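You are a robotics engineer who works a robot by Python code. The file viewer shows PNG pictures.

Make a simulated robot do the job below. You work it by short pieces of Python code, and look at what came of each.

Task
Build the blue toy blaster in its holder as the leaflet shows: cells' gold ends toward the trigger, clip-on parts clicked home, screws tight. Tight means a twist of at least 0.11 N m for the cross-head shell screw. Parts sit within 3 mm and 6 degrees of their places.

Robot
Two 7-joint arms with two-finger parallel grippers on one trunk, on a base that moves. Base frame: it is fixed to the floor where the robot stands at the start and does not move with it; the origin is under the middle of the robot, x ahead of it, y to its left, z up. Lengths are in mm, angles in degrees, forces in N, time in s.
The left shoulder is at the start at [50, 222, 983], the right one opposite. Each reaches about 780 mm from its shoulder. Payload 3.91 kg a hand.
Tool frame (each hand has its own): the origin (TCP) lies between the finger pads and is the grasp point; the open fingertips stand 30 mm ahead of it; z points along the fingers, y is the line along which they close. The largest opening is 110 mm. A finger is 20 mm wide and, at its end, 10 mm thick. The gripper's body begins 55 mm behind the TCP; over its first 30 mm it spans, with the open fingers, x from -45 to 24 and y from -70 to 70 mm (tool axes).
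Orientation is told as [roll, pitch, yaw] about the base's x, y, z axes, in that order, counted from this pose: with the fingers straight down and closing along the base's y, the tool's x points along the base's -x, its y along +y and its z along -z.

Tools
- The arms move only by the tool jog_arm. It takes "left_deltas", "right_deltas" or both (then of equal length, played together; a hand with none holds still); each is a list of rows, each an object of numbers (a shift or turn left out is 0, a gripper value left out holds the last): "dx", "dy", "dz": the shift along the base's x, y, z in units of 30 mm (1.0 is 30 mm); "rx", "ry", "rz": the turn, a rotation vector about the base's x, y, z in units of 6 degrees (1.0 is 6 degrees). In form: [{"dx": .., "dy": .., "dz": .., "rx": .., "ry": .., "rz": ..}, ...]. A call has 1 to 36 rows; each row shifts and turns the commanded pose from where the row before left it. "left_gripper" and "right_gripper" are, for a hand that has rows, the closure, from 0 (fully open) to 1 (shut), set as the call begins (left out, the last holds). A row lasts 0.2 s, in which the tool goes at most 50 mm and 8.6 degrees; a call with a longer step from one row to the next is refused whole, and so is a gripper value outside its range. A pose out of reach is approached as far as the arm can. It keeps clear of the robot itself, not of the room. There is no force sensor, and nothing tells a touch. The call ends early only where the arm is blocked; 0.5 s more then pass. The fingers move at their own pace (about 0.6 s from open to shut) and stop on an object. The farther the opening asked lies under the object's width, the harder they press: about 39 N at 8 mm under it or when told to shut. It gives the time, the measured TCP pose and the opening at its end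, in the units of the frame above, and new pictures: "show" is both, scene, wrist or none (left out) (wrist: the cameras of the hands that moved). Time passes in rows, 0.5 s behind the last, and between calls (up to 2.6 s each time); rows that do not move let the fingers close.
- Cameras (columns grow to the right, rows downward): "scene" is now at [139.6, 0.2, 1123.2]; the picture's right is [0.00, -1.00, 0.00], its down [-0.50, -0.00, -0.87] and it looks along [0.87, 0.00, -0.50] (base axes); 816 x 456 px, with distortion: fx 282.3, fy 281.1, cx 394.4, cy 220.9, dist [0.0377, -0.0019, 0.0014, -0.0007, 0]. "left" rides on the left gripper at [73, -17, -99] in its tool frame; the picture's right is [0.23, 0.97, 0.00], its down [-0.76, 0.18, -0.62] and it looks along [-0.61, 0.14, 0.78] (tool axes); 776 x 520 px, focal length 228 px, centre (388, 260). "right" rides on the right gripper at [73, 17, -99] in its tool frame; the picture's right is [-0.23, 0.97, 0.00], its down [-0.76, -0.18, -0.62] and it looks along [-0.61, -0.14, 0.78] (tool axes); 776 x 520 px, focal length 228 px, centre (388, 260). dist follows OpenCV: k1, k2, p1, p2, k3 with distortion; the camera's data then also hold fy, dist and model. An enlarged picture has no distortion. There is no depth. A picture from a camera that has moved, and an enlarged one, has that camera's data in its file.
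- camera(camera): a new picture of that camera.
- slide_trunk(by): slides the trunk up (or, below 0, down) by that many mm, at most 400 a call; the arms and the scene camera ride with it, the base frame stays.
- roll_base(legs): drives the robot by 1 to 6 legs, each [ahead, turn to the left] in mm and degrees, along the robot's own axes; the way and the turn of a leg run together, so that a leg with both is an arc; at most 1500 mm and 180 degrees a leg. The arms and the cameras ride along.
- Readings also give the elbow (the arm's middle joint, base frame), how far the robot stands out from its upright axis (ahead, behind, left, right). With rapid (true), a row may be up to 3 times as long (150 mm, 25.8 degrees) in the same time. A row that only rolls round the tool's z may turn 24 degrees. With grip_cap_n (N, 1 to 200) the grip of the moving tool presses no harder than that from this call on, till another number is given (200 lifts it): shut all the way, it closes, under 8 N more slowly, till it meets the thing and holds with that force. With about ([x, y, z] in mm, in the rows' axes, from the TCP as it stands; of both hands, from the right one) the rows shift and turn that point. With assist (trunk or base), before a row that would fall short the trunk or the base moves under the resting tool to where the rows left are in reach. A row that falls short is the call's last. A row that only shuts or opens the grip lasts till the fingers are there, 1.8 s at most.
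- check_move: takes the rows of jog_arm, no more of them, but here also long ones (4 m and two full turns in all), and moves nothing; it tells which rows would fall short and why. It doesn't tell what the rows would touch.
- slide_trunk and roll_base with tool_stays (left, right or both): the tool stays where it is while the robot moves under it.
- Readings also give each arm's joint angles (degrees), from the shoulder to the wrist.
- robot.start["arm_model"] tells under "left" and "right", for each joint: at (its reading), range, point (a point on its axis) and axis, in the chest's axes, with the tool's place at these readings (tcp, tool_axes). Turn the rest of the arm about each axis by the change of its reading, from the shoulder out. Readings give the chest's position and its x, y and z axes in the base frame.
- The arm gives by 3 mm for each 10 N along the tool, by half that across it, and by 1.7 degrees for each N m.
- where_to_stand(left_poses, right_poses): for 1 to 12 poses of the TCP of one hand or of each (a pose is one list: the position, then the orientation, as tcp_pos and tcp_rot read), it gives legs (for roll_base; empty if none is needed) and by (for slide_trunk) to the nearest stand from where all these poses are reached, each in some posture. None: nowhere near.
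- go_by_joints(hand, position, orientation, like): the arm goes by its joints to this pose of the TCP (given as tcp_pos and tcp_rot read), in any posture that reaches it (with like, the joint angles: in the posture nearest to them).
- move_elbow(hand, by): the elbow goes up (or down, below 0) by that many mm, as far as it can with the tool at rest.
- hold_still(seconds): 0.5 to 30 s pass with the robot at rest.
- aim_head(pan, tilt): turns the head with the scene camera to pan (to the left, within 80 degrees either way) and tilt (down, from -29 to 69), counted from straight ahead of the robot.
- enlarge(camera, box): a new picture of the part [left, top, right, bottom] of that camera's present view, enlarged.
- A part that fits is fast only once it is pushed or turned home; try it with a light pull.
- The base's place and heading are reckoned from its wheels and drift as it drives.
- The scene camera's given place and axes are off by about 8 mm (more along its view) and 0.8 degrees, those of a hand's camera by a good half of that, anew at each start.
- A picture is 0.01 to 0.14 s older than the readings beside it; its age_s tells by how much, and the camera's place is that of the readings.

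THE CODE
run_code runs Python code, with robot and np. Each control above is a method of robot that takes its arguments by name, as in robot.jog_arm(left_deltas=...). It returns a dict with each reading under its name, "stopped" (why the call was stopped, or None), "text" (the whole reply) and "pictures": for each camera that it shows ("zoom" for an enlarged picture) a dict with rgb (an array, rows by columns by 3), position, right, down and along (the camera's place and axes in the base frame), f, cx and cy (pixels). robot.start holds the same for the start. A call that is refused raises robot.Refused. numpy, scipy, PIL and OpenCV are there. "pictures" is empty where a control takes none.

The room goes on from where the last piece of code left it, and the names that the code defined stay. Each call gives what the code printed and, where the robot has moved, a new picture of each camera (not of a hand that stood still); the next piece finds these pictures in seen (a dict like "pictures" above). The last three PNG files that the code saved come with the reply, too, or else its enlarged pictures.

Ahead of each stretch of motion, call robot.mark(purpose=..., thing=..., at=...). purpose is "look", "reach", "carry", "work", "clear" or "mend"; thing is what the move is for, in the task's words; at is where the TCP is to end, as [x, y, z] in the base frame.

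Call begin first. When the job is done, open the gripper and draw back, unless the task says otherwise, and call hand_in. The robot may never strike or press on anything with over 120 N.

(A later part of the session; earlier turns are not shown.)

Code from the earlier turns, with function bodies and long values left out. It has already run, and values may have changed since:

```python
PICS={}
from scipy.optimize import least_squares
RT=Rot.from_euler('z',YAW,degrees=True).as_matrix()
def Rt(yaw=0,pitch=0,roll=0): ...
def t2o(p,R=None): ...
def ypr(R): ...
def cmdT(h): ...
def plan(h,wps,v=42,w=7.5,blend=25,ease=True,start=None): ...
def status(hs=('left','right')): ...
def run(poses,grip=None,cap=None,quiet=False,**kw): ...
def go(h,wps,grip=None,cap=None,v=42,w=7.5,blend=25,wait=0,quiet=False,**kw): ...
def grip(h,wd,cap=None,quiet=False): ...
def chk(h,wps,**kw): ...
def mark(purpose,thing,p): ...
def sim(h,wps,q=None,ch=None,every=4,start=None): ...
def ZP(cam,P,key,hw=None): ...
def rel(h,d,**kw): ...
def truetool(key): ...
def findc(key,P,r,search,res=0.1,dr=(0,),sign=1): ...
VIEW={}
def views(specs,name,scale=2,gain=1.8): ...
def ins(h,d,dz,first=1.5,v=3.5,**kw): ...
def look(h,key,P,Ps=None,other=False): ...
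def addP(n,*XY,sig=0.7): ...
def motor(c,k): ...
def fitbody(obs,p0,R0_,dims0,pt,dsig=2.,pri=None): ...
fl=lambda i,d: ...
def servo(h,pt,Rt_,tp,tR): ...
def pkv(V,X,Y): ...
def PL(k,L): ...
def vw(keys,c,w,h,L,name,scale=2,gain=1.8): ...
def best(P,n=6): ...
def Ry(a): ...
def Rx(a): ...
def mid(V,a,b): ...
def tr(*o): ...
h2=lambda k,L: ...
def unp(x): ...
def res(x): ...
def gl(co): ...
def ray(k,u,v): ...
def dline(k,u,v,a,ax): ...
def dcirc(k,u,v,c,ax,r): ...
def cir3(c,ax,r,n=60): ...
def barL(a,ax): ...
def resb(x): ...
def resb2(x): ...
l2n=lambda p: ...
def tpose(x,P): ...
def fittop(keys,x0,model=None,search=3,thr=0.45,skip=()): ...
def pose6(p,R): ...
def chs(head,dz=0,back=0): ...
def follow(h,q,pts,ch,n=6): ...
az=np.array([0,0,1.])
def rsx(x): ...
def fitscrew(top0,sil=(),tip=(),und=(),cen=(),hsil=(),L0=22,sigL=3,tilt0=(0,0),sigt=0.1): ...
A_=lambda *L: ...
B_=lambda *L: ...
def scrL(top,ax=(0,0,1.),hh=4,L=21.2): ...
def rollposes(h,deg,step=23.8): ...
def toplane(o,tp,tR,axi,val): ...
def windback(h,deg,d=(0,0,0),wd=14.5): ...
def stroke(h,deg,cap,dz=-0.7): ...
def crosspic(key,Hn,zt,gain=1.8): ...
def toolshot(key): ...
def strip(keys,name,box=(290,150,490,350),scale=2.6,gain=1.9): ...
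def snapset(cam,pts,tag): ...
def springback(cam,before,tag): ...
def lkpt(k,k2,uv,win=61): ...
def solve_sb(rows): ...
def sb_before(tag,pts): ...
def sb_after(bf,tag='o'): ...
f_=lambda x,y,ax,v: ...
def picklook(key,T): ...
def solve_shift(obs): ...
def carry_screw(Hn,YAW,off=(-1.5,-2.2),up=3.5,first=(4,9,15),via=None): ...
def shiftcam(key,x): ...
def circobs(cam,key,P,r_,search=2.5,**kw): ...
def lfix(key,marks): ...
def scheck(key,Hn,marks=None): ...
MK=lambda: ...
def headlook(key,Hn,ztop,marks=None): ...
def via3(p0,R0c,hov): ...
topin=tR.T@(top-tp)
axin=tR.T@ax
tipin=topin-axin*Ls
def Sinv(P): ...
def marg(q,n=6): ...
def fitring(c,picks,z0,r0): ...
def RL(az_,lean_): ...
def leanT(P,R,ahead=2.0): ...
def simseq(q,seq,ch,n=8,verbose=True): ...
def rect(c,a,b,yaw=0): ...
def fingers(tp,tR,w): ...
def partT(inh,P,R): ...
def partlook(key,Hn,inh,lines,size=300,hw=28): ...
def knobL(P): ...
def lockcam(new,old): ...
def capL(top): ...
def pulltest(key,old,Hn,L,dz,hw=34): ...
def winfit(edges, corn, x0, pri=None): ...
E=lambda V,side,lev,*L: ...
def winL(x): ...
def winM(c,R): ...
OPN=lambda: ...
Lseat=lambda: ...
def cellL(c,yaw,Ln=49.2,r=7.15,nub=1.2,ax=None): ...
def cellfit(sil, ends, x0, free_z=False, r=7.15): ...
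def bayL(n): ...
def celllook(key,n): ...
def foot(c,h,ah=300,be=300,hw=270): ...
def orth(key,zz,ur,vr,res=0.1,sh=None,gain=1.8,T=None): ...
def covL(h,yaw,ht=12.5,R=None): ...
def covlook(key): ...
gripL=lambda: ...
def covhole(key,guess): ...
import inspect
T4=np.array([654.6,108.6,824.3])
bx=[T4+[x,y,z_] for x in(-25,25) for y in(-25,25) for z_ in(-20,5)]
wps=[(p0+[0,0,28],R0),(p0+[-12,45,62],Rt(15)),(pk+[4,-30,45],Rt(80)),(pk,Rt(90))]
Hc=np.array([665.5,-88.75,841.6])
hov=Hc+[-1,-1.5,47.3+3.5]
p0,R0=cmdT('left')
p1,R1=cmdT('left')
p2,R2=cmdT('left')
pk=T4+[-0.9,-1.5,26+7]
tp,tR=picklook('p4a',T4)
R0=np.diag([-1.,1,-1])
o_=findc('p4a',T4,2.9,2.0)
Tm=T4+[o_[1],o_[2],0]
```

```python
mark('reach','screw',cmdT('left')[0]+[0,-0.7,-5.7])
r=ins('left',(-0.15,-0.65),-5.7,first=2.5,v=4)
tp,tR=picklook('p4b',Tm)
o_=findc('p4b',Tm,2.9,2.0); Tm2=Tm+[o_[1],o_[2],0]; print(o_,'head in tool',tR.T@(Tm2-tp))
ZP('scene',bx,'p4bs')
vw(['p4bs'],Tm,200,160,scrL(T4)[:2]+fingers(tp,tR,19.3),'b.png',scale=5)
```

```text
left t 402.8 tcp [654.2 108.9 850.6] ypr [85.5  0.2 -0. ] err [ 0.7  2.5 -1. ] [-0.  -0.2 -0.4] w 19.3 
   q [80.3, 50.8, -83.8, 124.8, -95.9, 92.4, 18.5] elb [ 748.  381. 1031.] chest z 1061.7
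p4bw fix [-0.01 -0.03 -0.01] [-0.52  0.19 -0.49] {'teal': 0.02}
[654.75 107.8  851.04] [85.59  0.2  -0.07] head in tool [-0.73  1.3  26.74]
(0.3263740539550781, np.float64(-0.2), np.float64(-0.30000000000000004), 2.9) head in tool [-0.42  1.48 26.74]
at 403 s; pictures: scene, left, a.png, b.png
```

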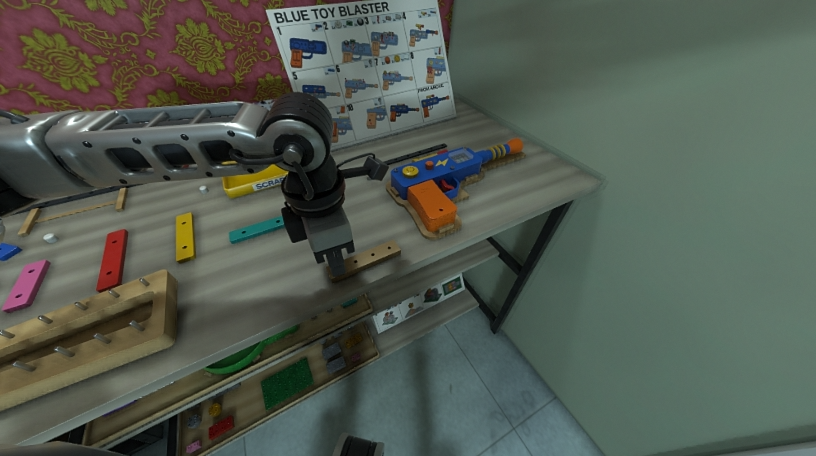

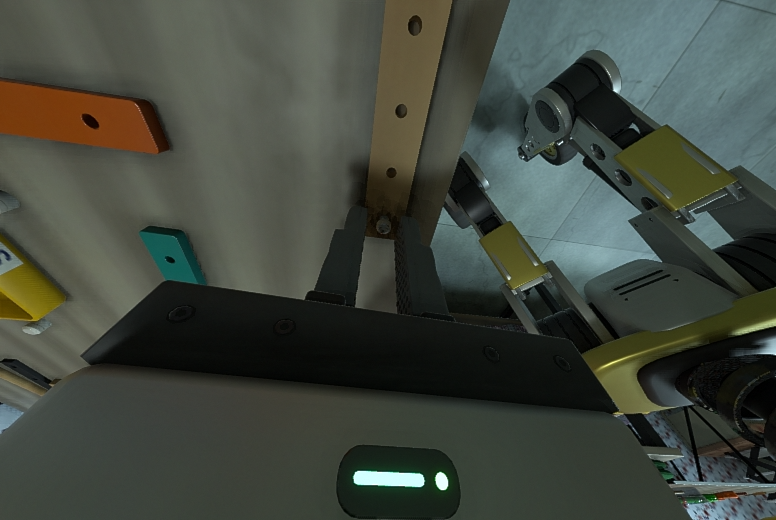

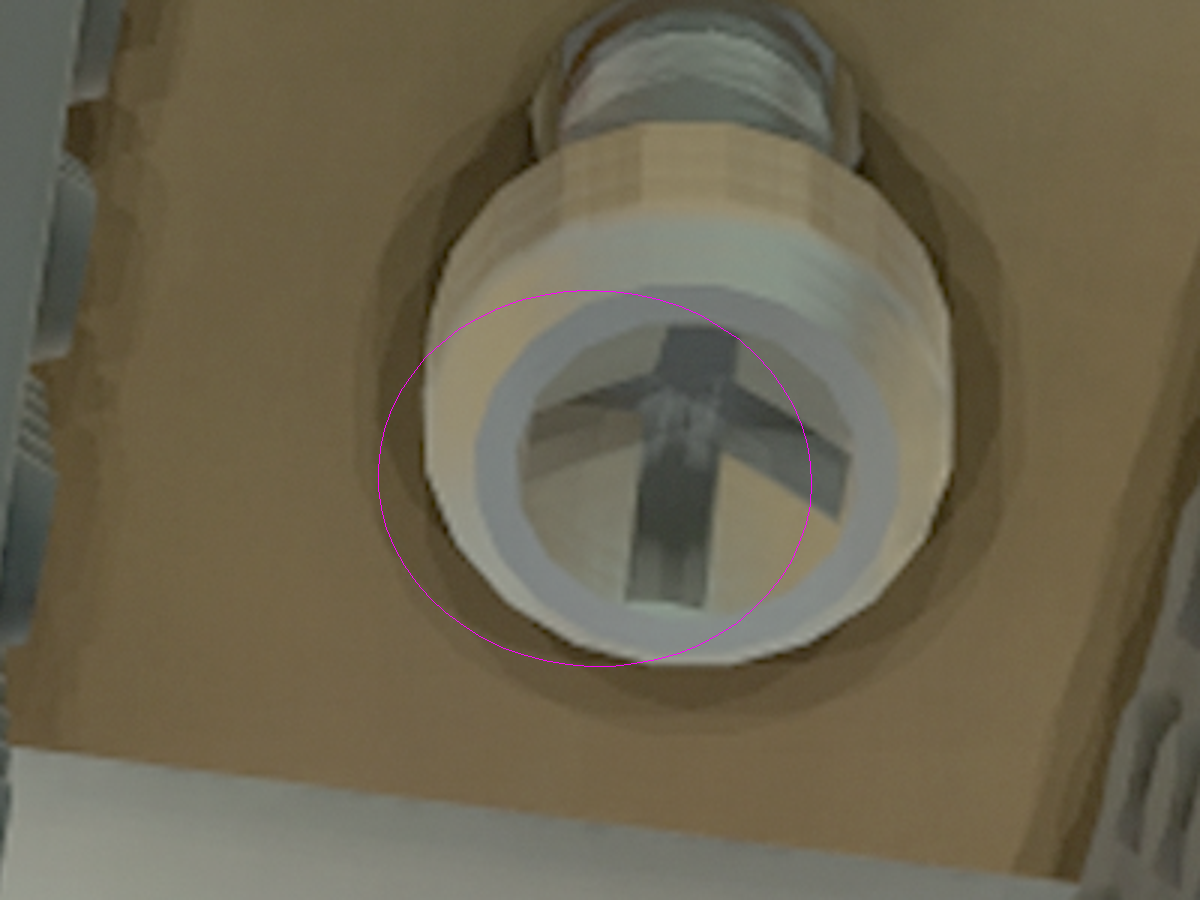

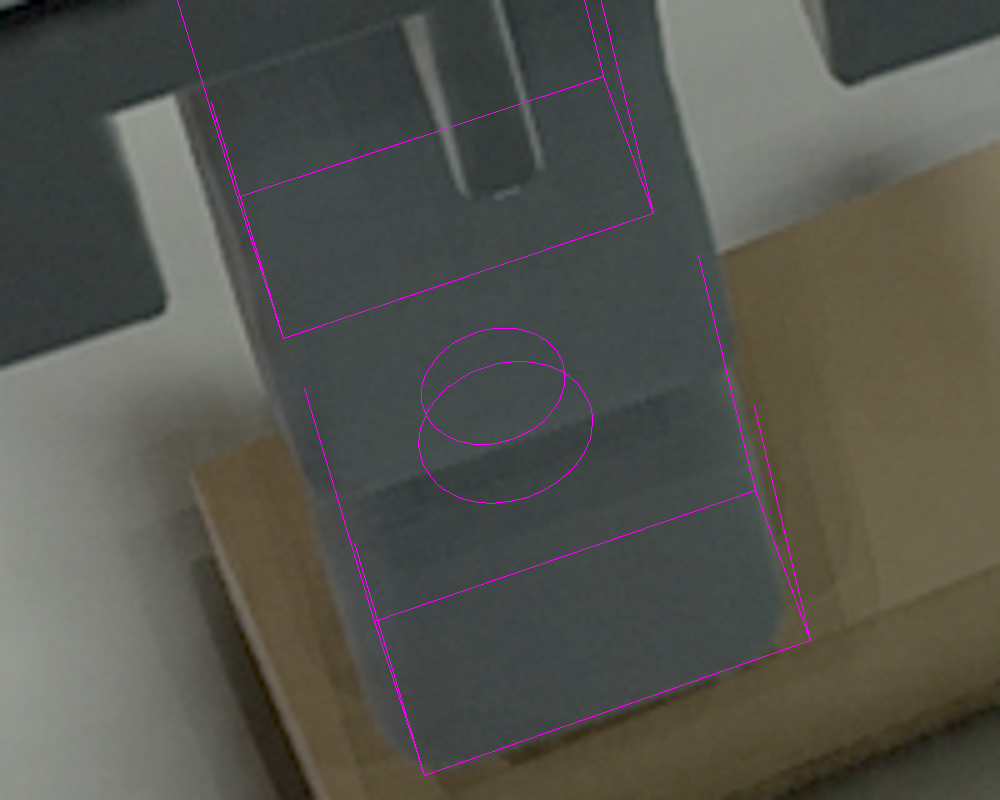

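```python
r=rel('left',[-1.5,0,-0.6],v=3,wait=1)
tp,tR=picklook('p4c',Tm)
o_=findc('p4c',Tm,2.9,2.0); Tm2=Tm+[o_[1],o_[2],0]; print(o_,'head in tool',tR.T@(Tm2-tp))
```

```text
left t 403.3 tcp [652.5 107.7 848.9] ypr [85.5  0.2 -0. ] err [ 0.4  1.3 -2.1] [-0.  -0.2 -0.4] w 19.3 
   q [80.2, 50.6, -83.8, 124.9, -96.1, 92.3, 18.8] elb [ 748.  381. 1031.] chest z 1061.7
p4cw fix [-0.01 -0.05 -0.01] [-0.82  0.49 -0.79] {'teal': 0.04}
[653.69 107.82 849.7 ] [85.59  0.27 -0.18] head in tool [-0.84  0.27 25.39]
(0.30543413758277893, np.float64(0.0), np.float64(-0.1), 2.9) head in tool [-0.74  0.27 25.39]
at 403 s; pictures: scene, a.png
```

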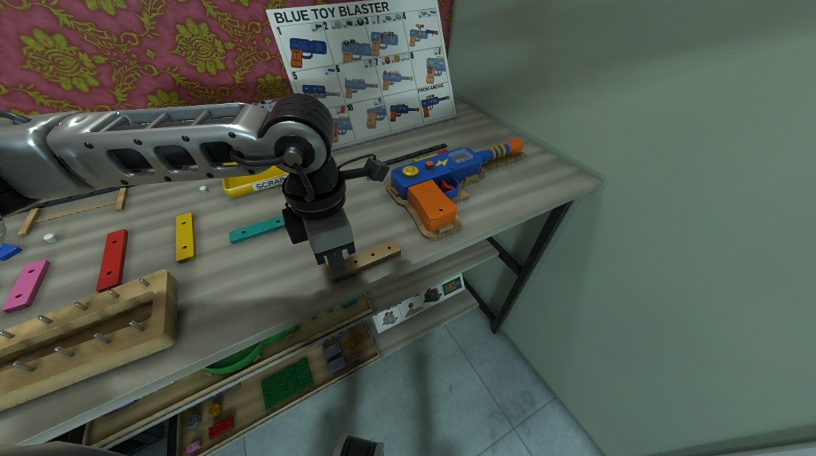

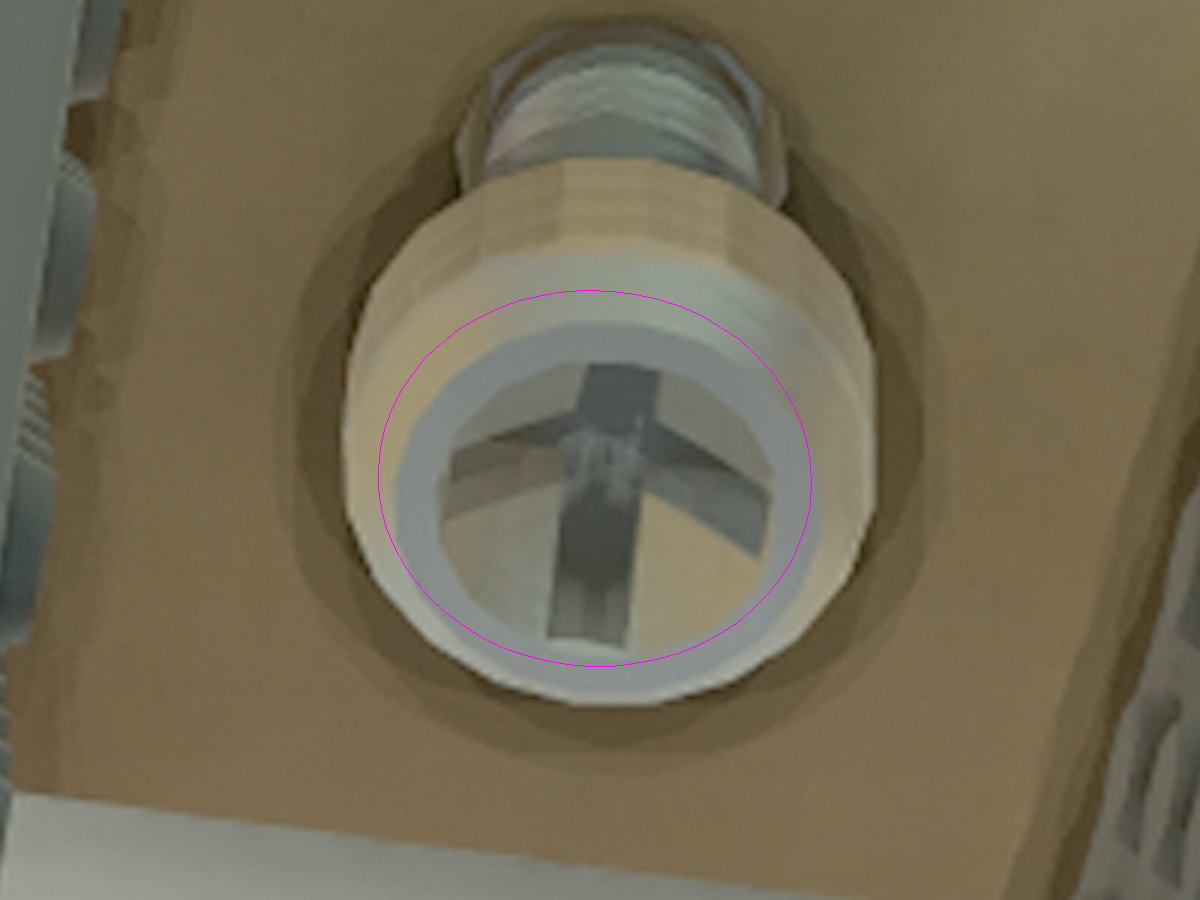

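```python
r=grip('left',0,15)
toolshot('p4d'); tp,tR=truetool('p4d')
o_=findc('p4d',Tm,2.9,2.0); Tm2=Tm+[o_[1],o_[2],0]; print(o_,'head in tool',tR.T@(Tm2-tp))
views([('p4d',tp+tR@[0,0,26],400,300,PL('p4d',scrL(Tm2)[:2]))],'a.png',3)
```

```text
left t 404.3 tcp [652.3 107.8 848.8] ypr [85.5  0.2 -0. ] err [ 0.3  1.4 -2.2] [-0.  -0.2 -0.4] w 7.7 
   q [80.2, 50.6, -83.8, 124.9, -96.1, 92.3, 18.8] elb [ 748.  381. 1031.] chest z 1061.7
(0.13718536496162415, np.float64(1.1), np.float64(0.9), 2.9) head in tool [-1.85 -1.82 24.38]
at 404 s; pictures: scene, left, a.png
```

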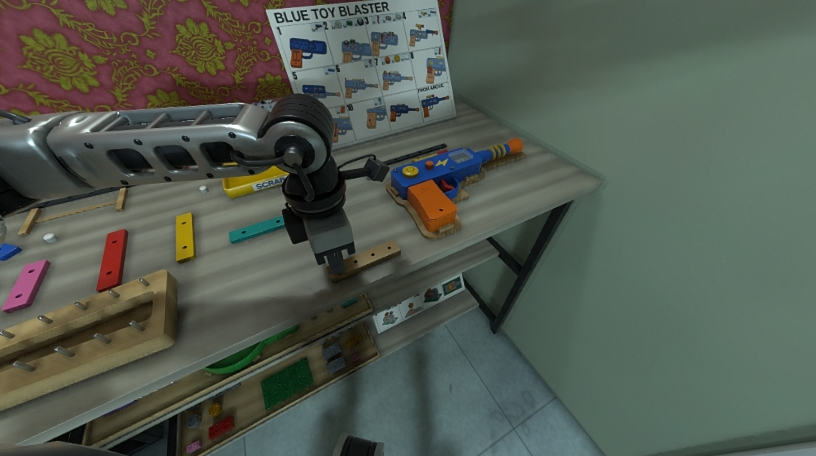

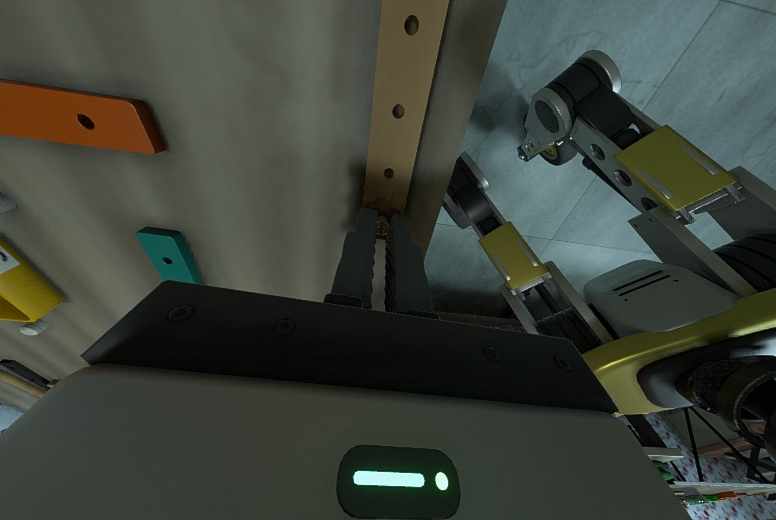

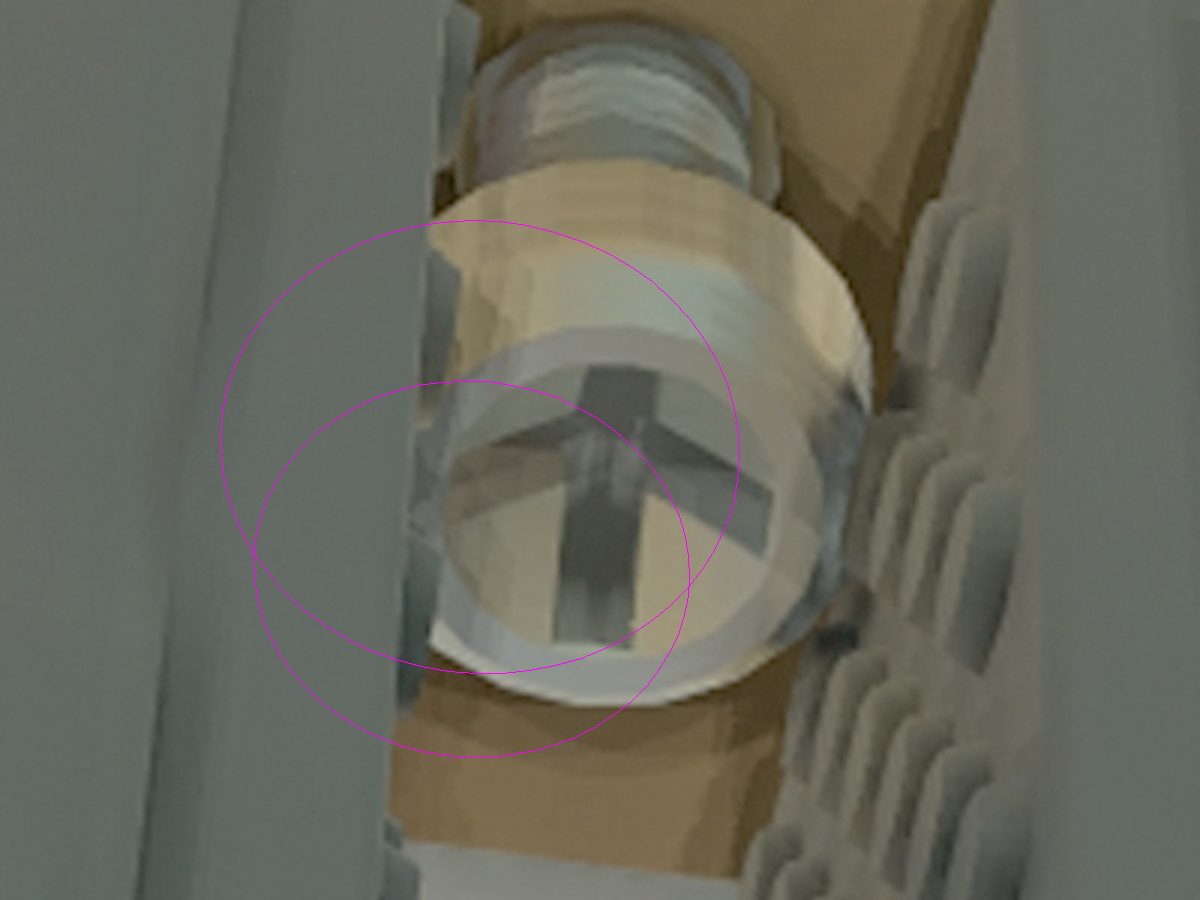

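```python
print(robot.start['arm_model']['left']['joints'][6] if 'joints' in robot.start['arm_model']['left'] else list(robot.start['arm_model']['left'].keys()))
Hc=np.array([665.5,-88.75,841.6])
YAW=234
pa,Ra=cmdT('left')
hov=np.array([Hc[0]-0.9,Hc[1]-1.7,Hc[2]+46.6+4.2])
wps=[(pa+[0,0,26],Ra),(pa+[3,-35,56],Rt(108)),(hov+[-2,14,13],Rt(YAW-10)),(hov,Rt(YAW))]
t_=chk('left',wps)['text']
assert 'short' not in t_
mark('carry','screw',hov)
ps=plan('left',wps,v=40,w=8.4,blend=10)
pre=[t2o(pa+[0,0,z_],Ra) for z_ in (4,9,16,26)]
print([ (RT.T@p_).round(1) for p_,_ in ps[:4]])
ps=[q for q in ps if (RT.T@q[0])[2]>pa[2]+26.5 or np.linalg.norm((RT.T@q[0]-pa)[:2])>3]
print(len(ps),[ (RT.T@p_).round(0) for p_,_ in ps])
```

```text
['at', 'range', 'point', 'axis', 'slides', 'tcp', 'tool_axes']
every row is in reach
[array([656.3, 106.2, 873.2]), array([657.3,  94.8, 887.1]), array([658.4,  82. , 898.1]), array([659.5,  69.7, 906.9])]
20 [array([656., 106., 873.]), array([657.,  95., 887.]), array([658.,  82., 898.]), array([659.,  70., 907.]), array([660.,  59., 907.]), array([661.,  49., 907.]), array([661.,  39., 907.]), array([662.,  29., 907.]), array([662.,  18., 906.]), array([663.,   8., 906.]), array([663.,  -2., 906.]), array([664., -13., 906.]), array([665., -23., 906.]), array([665., -33., 906.]), array([666., -44., 906.]), array([666., -54., 906.]), array([667., -64., 906.]), array([667., -75., 905.]), array([669., -86., 897.]), array([670., -90., 892.])]
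at 404 s; pictures: scene
```

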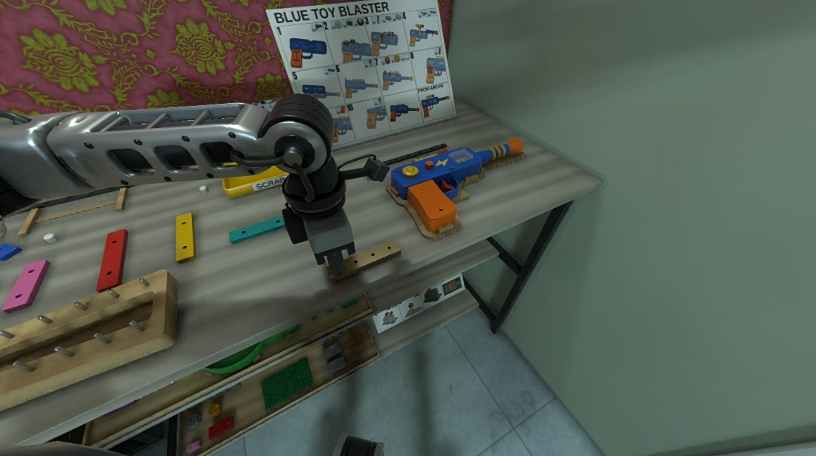

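```python
print(robot.start['arm_model']['left']['range'][6])
ps=plan('left',wps,v=40,w=8.4,blend=10)
pre=[t2o(pa+[0,0,z_],Ra) for z_ in (4,9,15)]
r=run({'left':pre+ps+[ps[-1]]})
def glook(key):
    c=Hc+[0,0,8]
    bx=[Hc+[x,y,z_] for x in(-10,10) for y in(-10,10) for z_ in(-2,28)]
    tp,tR=look('left',key,bx,bx,True)
    print('true-cmd',(tp-cmdT('left')[0]).round(2))
    return tp,tR
tp,tR=glook('g1')
topin=np.array([-0.74,0.2,25.4]); axin=np.array([0,0,-1.]); tipin=topin-axin*21.2
Lx=[cir3(Hc,az,3.0)]+scrL(tp+tR@topin,tR@axin)
vw(['g1','g1s','g1o'],Hc+[0,0,10],220,260,Lx,'a.png',scale=2.9); VA=dict(VIEW)
print('tip',tp+tR@tipin)
```

```text
[-172.0, 172.0]
left t 409.3 tcp [666.3 -89.8 892.3] ypr [-126.    -0.1   -0. ] err [ 1.7  0.7 -0.1] [-0.   0.1 -0. ] w 7.7 
   q [89.1, 13.8, -84.5, 78.1, -91.9, 94.9, 157.5] elb [ 713.  195. 1057.] chest z 1059.3
shell [-0.21  0.57 -0.22]
  g1w {}
  g1sw {'strip3': 0.03, 'strip7': 0.03, 'strip8': 0.06, 'ohole': 0.04}
  g1ow {'strip2': 0.06, 'strip3': 0.06}
true tool [666.02 -89.43 892.12] [-126.     -0.03   -0.04]
true-cmd [ 1.42  1.02 -0.28]
tip [665.72 -90.18 845.52]
at 409 s; pictures: scene, left, a.png
```

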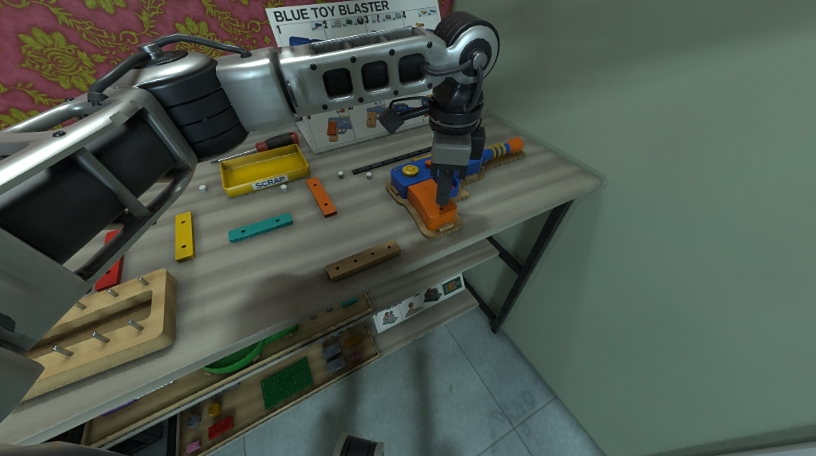

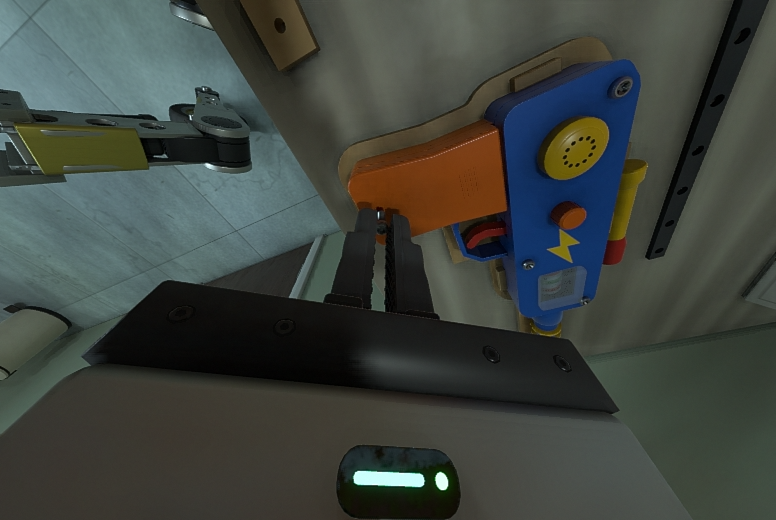

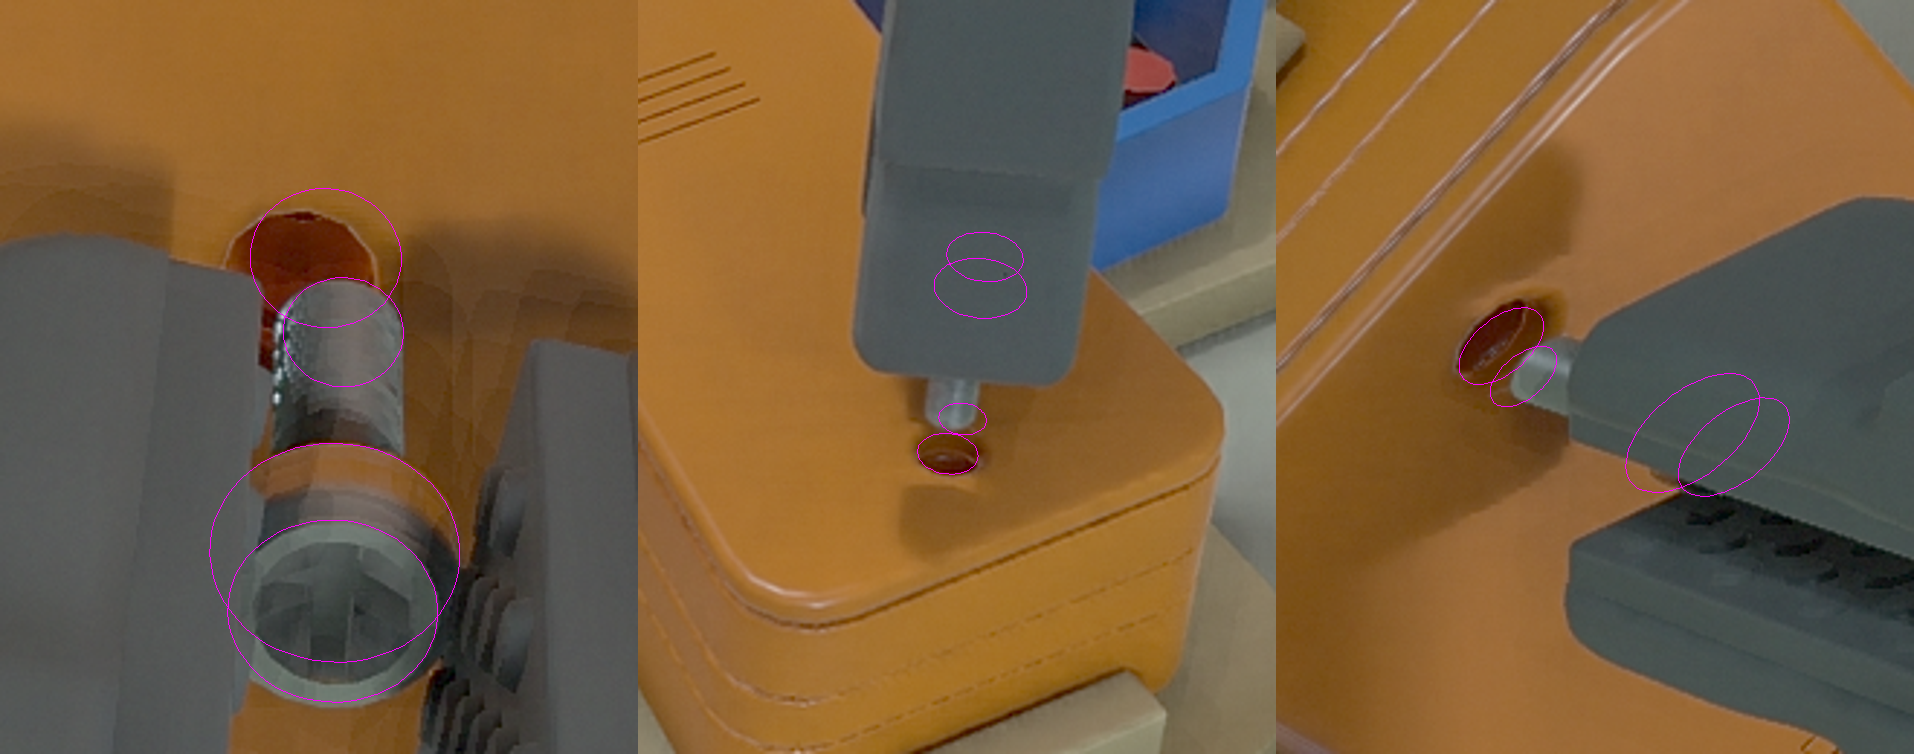

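```python
for cam,k in (('scene','g1s2'),('right','g1o2'),('left','g1h2')):
    ZP(cam,[Hc+[x,y,z_] for x in(-4,4) for y in(-4,4) for z_ in(0,8)],k)
    print(k,PICS[k]['f'],PICS[k[:3] if cam!='left' else 'g1']['f'])
Ph=covhole('g1',Hc)
vw(['g1s2','g1o2'],Hc+[0,0,4],110,110,[],'a.png',scale=8); VA=dict(VIEW)
vw(['g1h2'],Hc+[0,0,8],330,330,[],'b.png',scale=3); VB=dict(VIEW)
```

```text
g1s2 1674.7 1676.5
g1o2 1369.6 1370.4
g1h2 1369.4 1369.6
g1s [0.48 0.1  0.1  3.2 ]
g1o [ 0.48 -0.4   0.5   3.2 ]
hole - place [ 0.27  0.17 -0.36] [0.2 0.2]
at 409 s; pictures: a.png, b.png
```

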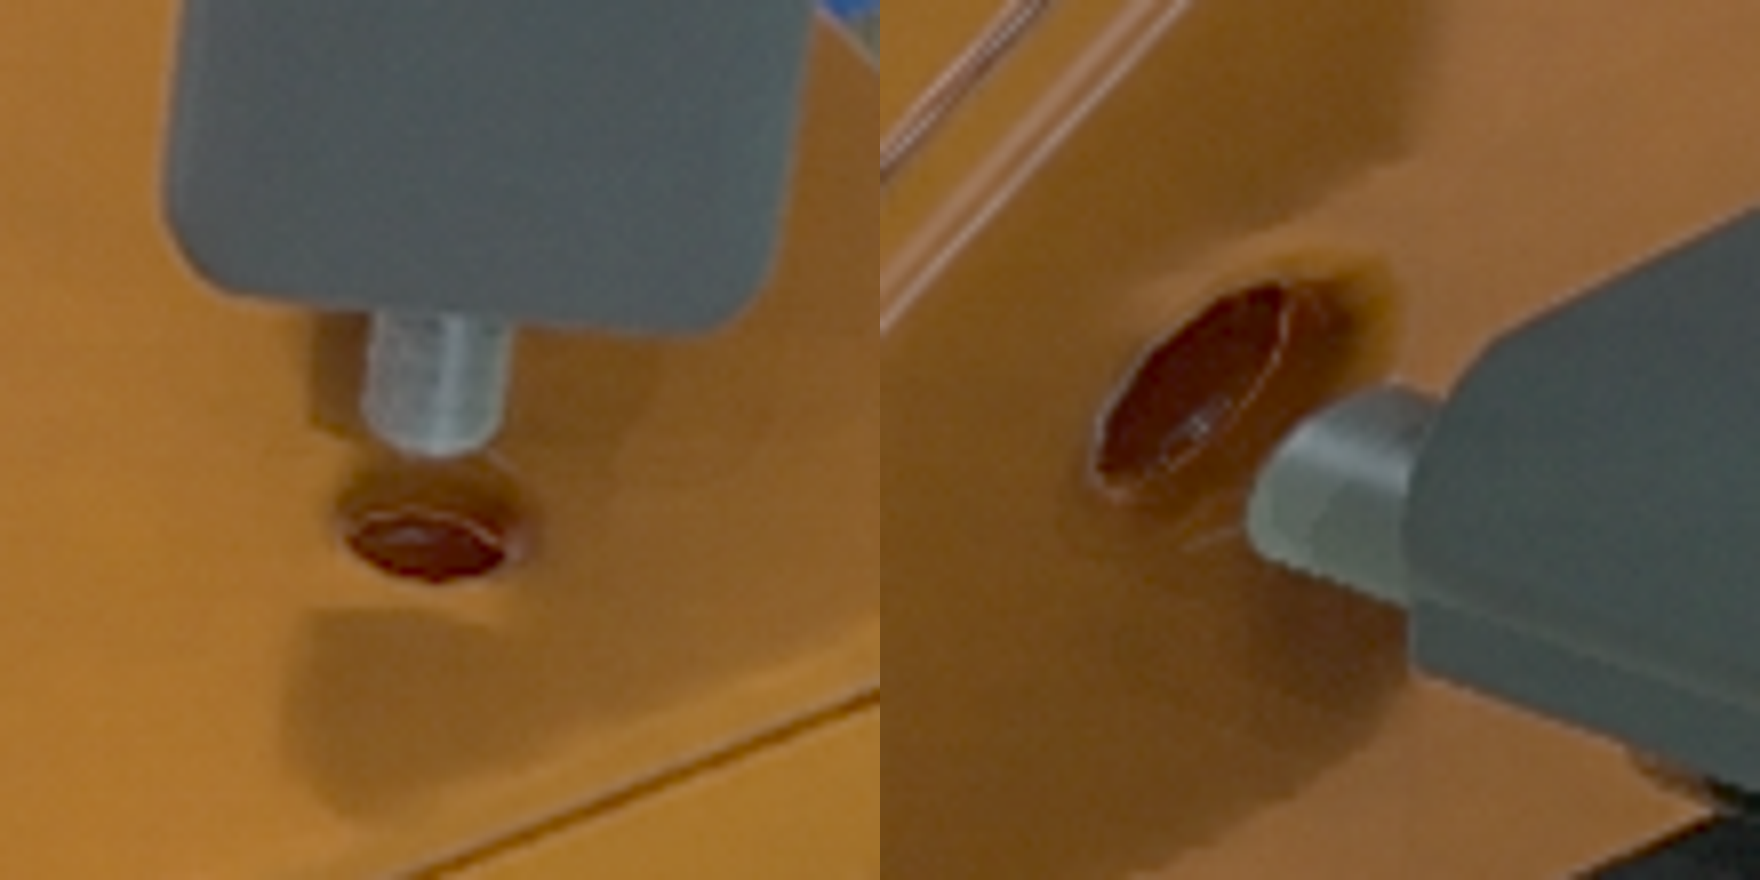

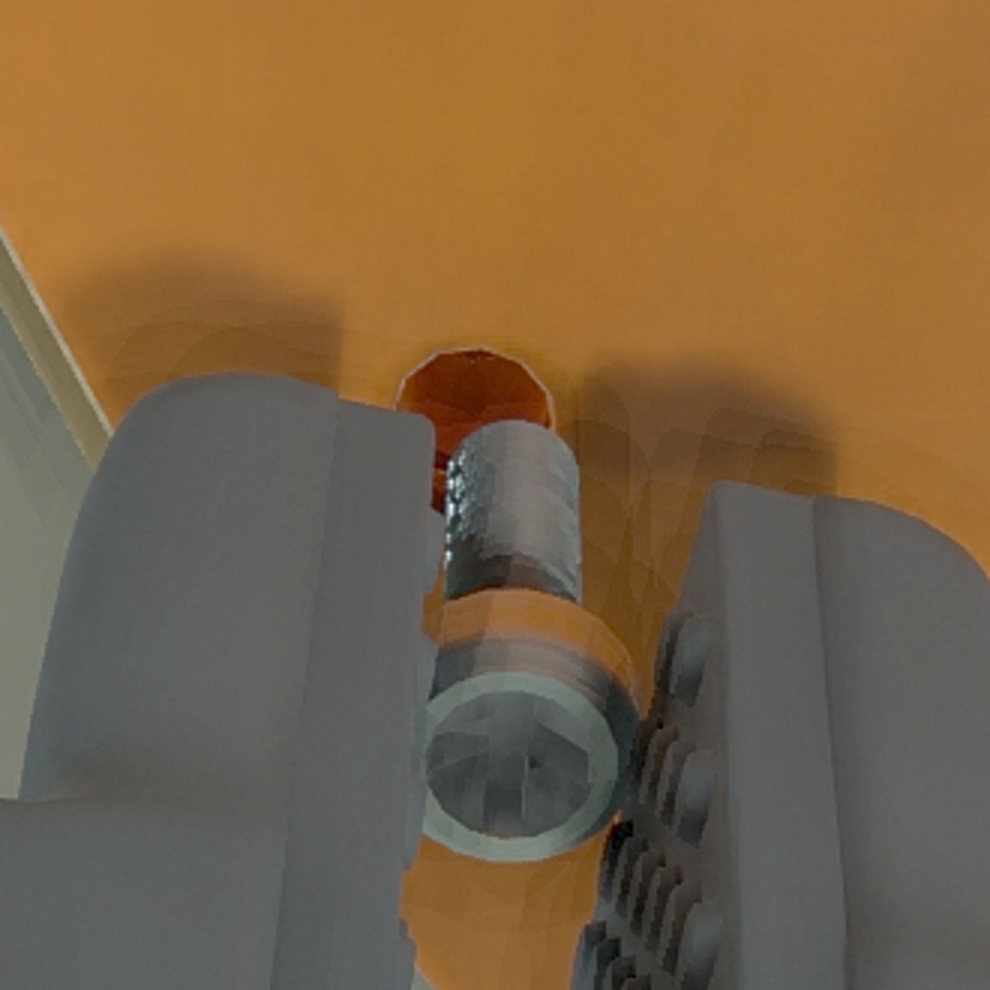

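```python
def P_(V,l): return [pkv(V,*q) for q in l]
holes={'g1s2':P_(VA,[(340,540),(380,572),(435,584),(490,575),(520,555)]),
       'g1o2':P_(VA,[(1092,470),(1110,405),(1170,330),(1235,287),(1290,280)]),
       'g1h2':P_(VB,[(398,400),(420,365),(475,349),(520,360),(547,392),(553,420)])}
print(holes['g1s2'][0])
offs={}
for k,pts in holes.items():
    s_=least_squares(lambda x:[dcirc(*p,Hc+[x[0],x[1],0],az,x[2]) for p in pts]+[(x[2]-3.1)*1.0],[0,0,3.1]); print(k,s_.x.round(2),s_.fun.round(2)); offs[k]=np.r_[s_.x[:2],0]
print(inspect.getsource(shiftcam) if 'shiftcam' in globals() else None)
```

```text
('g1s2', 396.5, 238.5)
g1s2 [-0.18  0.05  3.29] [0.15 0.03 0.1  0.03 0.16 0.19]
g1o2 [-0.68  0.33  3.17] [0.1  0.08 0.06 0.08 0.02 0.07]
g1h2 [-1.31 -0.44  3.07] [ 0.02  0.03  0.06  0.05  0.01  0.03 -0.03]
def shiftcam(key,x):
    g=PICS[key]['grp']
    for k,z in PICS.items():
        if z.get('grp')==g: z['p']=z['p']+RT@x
at 409 s; pictures: none, as the robot has not moved
```

```python
for k in offs: shiftcam(k,-offs[k])
sil=P_(VA,[(366,330),(362,400),(513,340),(506,420),(1400,382),(1440,398),(1290,571),(1400,603)])+P_(VB,[(447,480),(445,590),(579,480),(582,595)])
tip=P_(VA,[(385,445),(432,459),(482,450),(1340,394),(1280,440),(1247,515),(1260,556)])+P_(VB,[(470,433),(515,420),(560,436)])
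cen=P_(VB,[(510,764)])
tp,tR=truetool('g1h2'); print(tp,tp-cmdT('left')[0])
top,ax,L=fitscrew(tp+tR@topin,sil=sil,tip=tip,cen=cen,L0=21.2,sigL=0.3)
print('tip - hole',(top-ax*L-Hc).round(2),'top in tool',tR.T@(top-tp),'ax in tool',tR.T@ax)
```

```text
[667.33 -89.   892.12] [ 2.73  1.45 -0.28]
top [667.21 -89.55 866.95] tilt [ 0.71 -0.29] L 21.35 r 2.5 tip [666.95 -89.44 845.61] res [ 2.8  1.4 -0.8  0.4  0.1 -0.4  1.  -0.3  0.1 -0.6 -0.4  0.   1.6  0.8  0.8  0.4  0.4  1.2  1.4  0.7  1.9  0.7  0.2 -0.4]
tip - hole [ 1.45 -0.69  4.01] top in tool [-0.5   0.23 25.17] ax in tool [ 0.    0.01 -1.  ]
at 409 s; pictures: none, as the robot has not moved
```

```python
topin=tR.T@(top-tp); axin=tR.T@ax; tipin=topin-axin*L
def gcheck(key,zc=4):
    bx=[Hc+[x,y,z_] for x in(-4,4) for y in(-4,4) for z_ in(0,8)]
    tp,tR=look('left',key,bx,bx,True)
    out={}
    for k in (key,key+'s',key+'o'):
        b=findc(k,Hc,3.1,2.6,dr=(-.1,0,.1)); out[k]=np.round(b,2)
    print(out)
    return out
def gshow(key,sh=None):
    if sh is not None:
        for k,b in sh.items(): shiftcam(k,-np.r_[b[1],b[2],0])
    tp,tR=truetool(key)
    Lx=[cir3(Hc,az,3.1)]+scrL(tp+tR@topin,tR@axin)
    views([(key,Hc+[0,0,6],210,250,PL(key,Lx)),(key+'s',Hc+[0,0,4],140,166,PL(key+'s',Lx)),(key+'o',Hc+[0,0,4],160,166,PL(key+'o',Lx))],'a.png',3.7)
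    print('true',tp.round(2),'true-cmd',(tp-cmdT('left')[0]).round(2),'tip-hole',(tp+tR@tipin-Hc).round(2),'top',(tp+tR@topin).round(2))
    return tp,tR
mark('carry','screw',cmdT('left')[0]+[-1.45,0.8,-2.4])
r=ins('left',(-1.45,0.8),-2.4,first=0.8,v=3)
o=gcheck('g2'); tp,tR=gshow('g2')
```

```text
left t 410.0 tcp [664.5 -87.7 889.9] ypr [-126.2    0.    -0.3] err [ 1.3  2.  -0.1] [-0.3 -0.  -0.2] w 7.7 
   q [88.9, 14.0, -84.7, 78.7, -92.1, 94.7, 157.8] elb [ 714.  193. 1056.] chest z 1059.3
shell [-0.21  0.57 -0.22]
  g2w {}
  g2sw {'strip3': 0.04, 'strip7': 0.04, 'strip8': 0.06, 'ohole': 0.02}
  g2ow {'strip2': 0.1, 'strip3': 0.09}
true tool [664.62 -88.92 889.79] [-126.33   -0.05   -0.17]
{'g2': array([ 0.2, -1.1, -0.6,  3.2]), 'g2s': array([ 0.27, -0.2 ,  0.2 ,  3.  ]), 'g2o': array([ 0.19, -0.5 ,  0.5 ,  3.  ])}
true [664.62 -88.92 889.79] true-cmd [ 1.47  0.73 -0.21] tip-hole [-1.28 -0.72  1.67] top [664.49 -89.53 864.62]
at 410 s; pictures: scene, a.png
```

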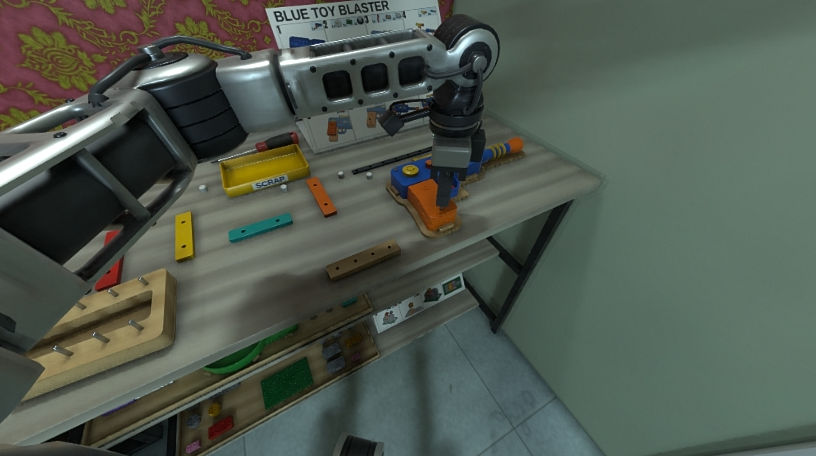

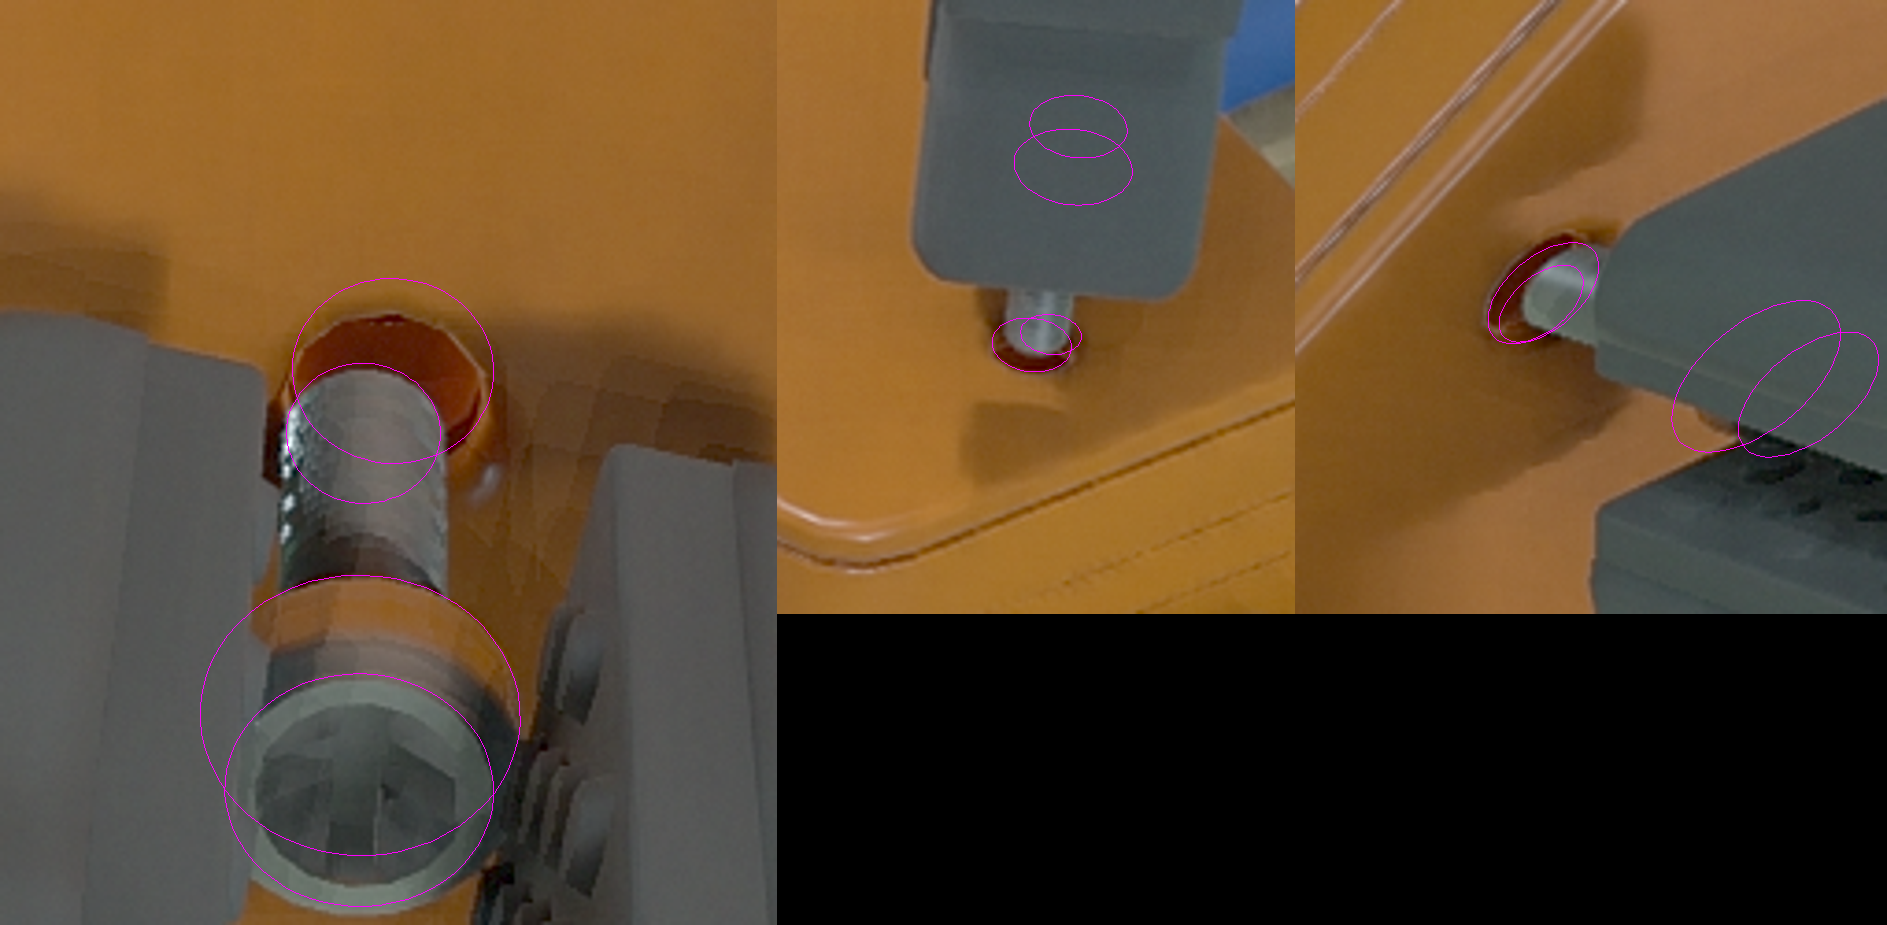

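```python
tp,tR=gshow('g2',{'g2':o['g2']})
mark('carry','screw',cmdT('left')[0]+[0,0,-8])
r=ins('left',(0.1,0.1),-7,first=1.5,v=3)
o=gcheck('g3'); tp,tR=gshow('g3')
```

```text
true [665.72 -88.32 889.79] true-cmd [ 2.57  1.33 -0.21] tip-hole [-0.18 -0.12  1.67] top [665.59 -88.93 864.62]
left t 411.1 tcp [664.3 -88.4 882.3] ypr [-126.2    0.    -0.3] err [ 1.   1.1 -0.7] [-0.3 -0.  -0.2] w 7.7 
   q [88.2, 14.2, -85.0, 79.0, -92.6, 94.0, 157.8] elb [ 714.  194. 1053.] chest z 1059.3
shell [-0.21  0.57 -0.22]
  g3w {}
  g3sw {'strip3': 0.02, 'strip7': 0.04, 'strip8': 0.03, 'ohole': 0.05}
  g3ow {'strip2': 0.05, 'strip3': 0.05}
true tool [664.23 -88.97 881.9 ] [-126.27   -0.04   -0.11]
{'g3': array([ 0.19, -0.4 , -1.2 ,  3.2 ]), 'g3s': array([ 0.13, -1.3 ,  0.3 ,  3.1 ]), 'g3o': array([ 0.17, -2.5 ,  0.5 ,  3.2 ])}
true [664.23 -88.97 881.9 ] true-cmd [ 0.98  0.58 -1.1 ] tip-hole [-1.66 -0.72 -6.21] top [664.1  -89.55 856.74]
at 411 s; pictures: scene, left, a.png
```

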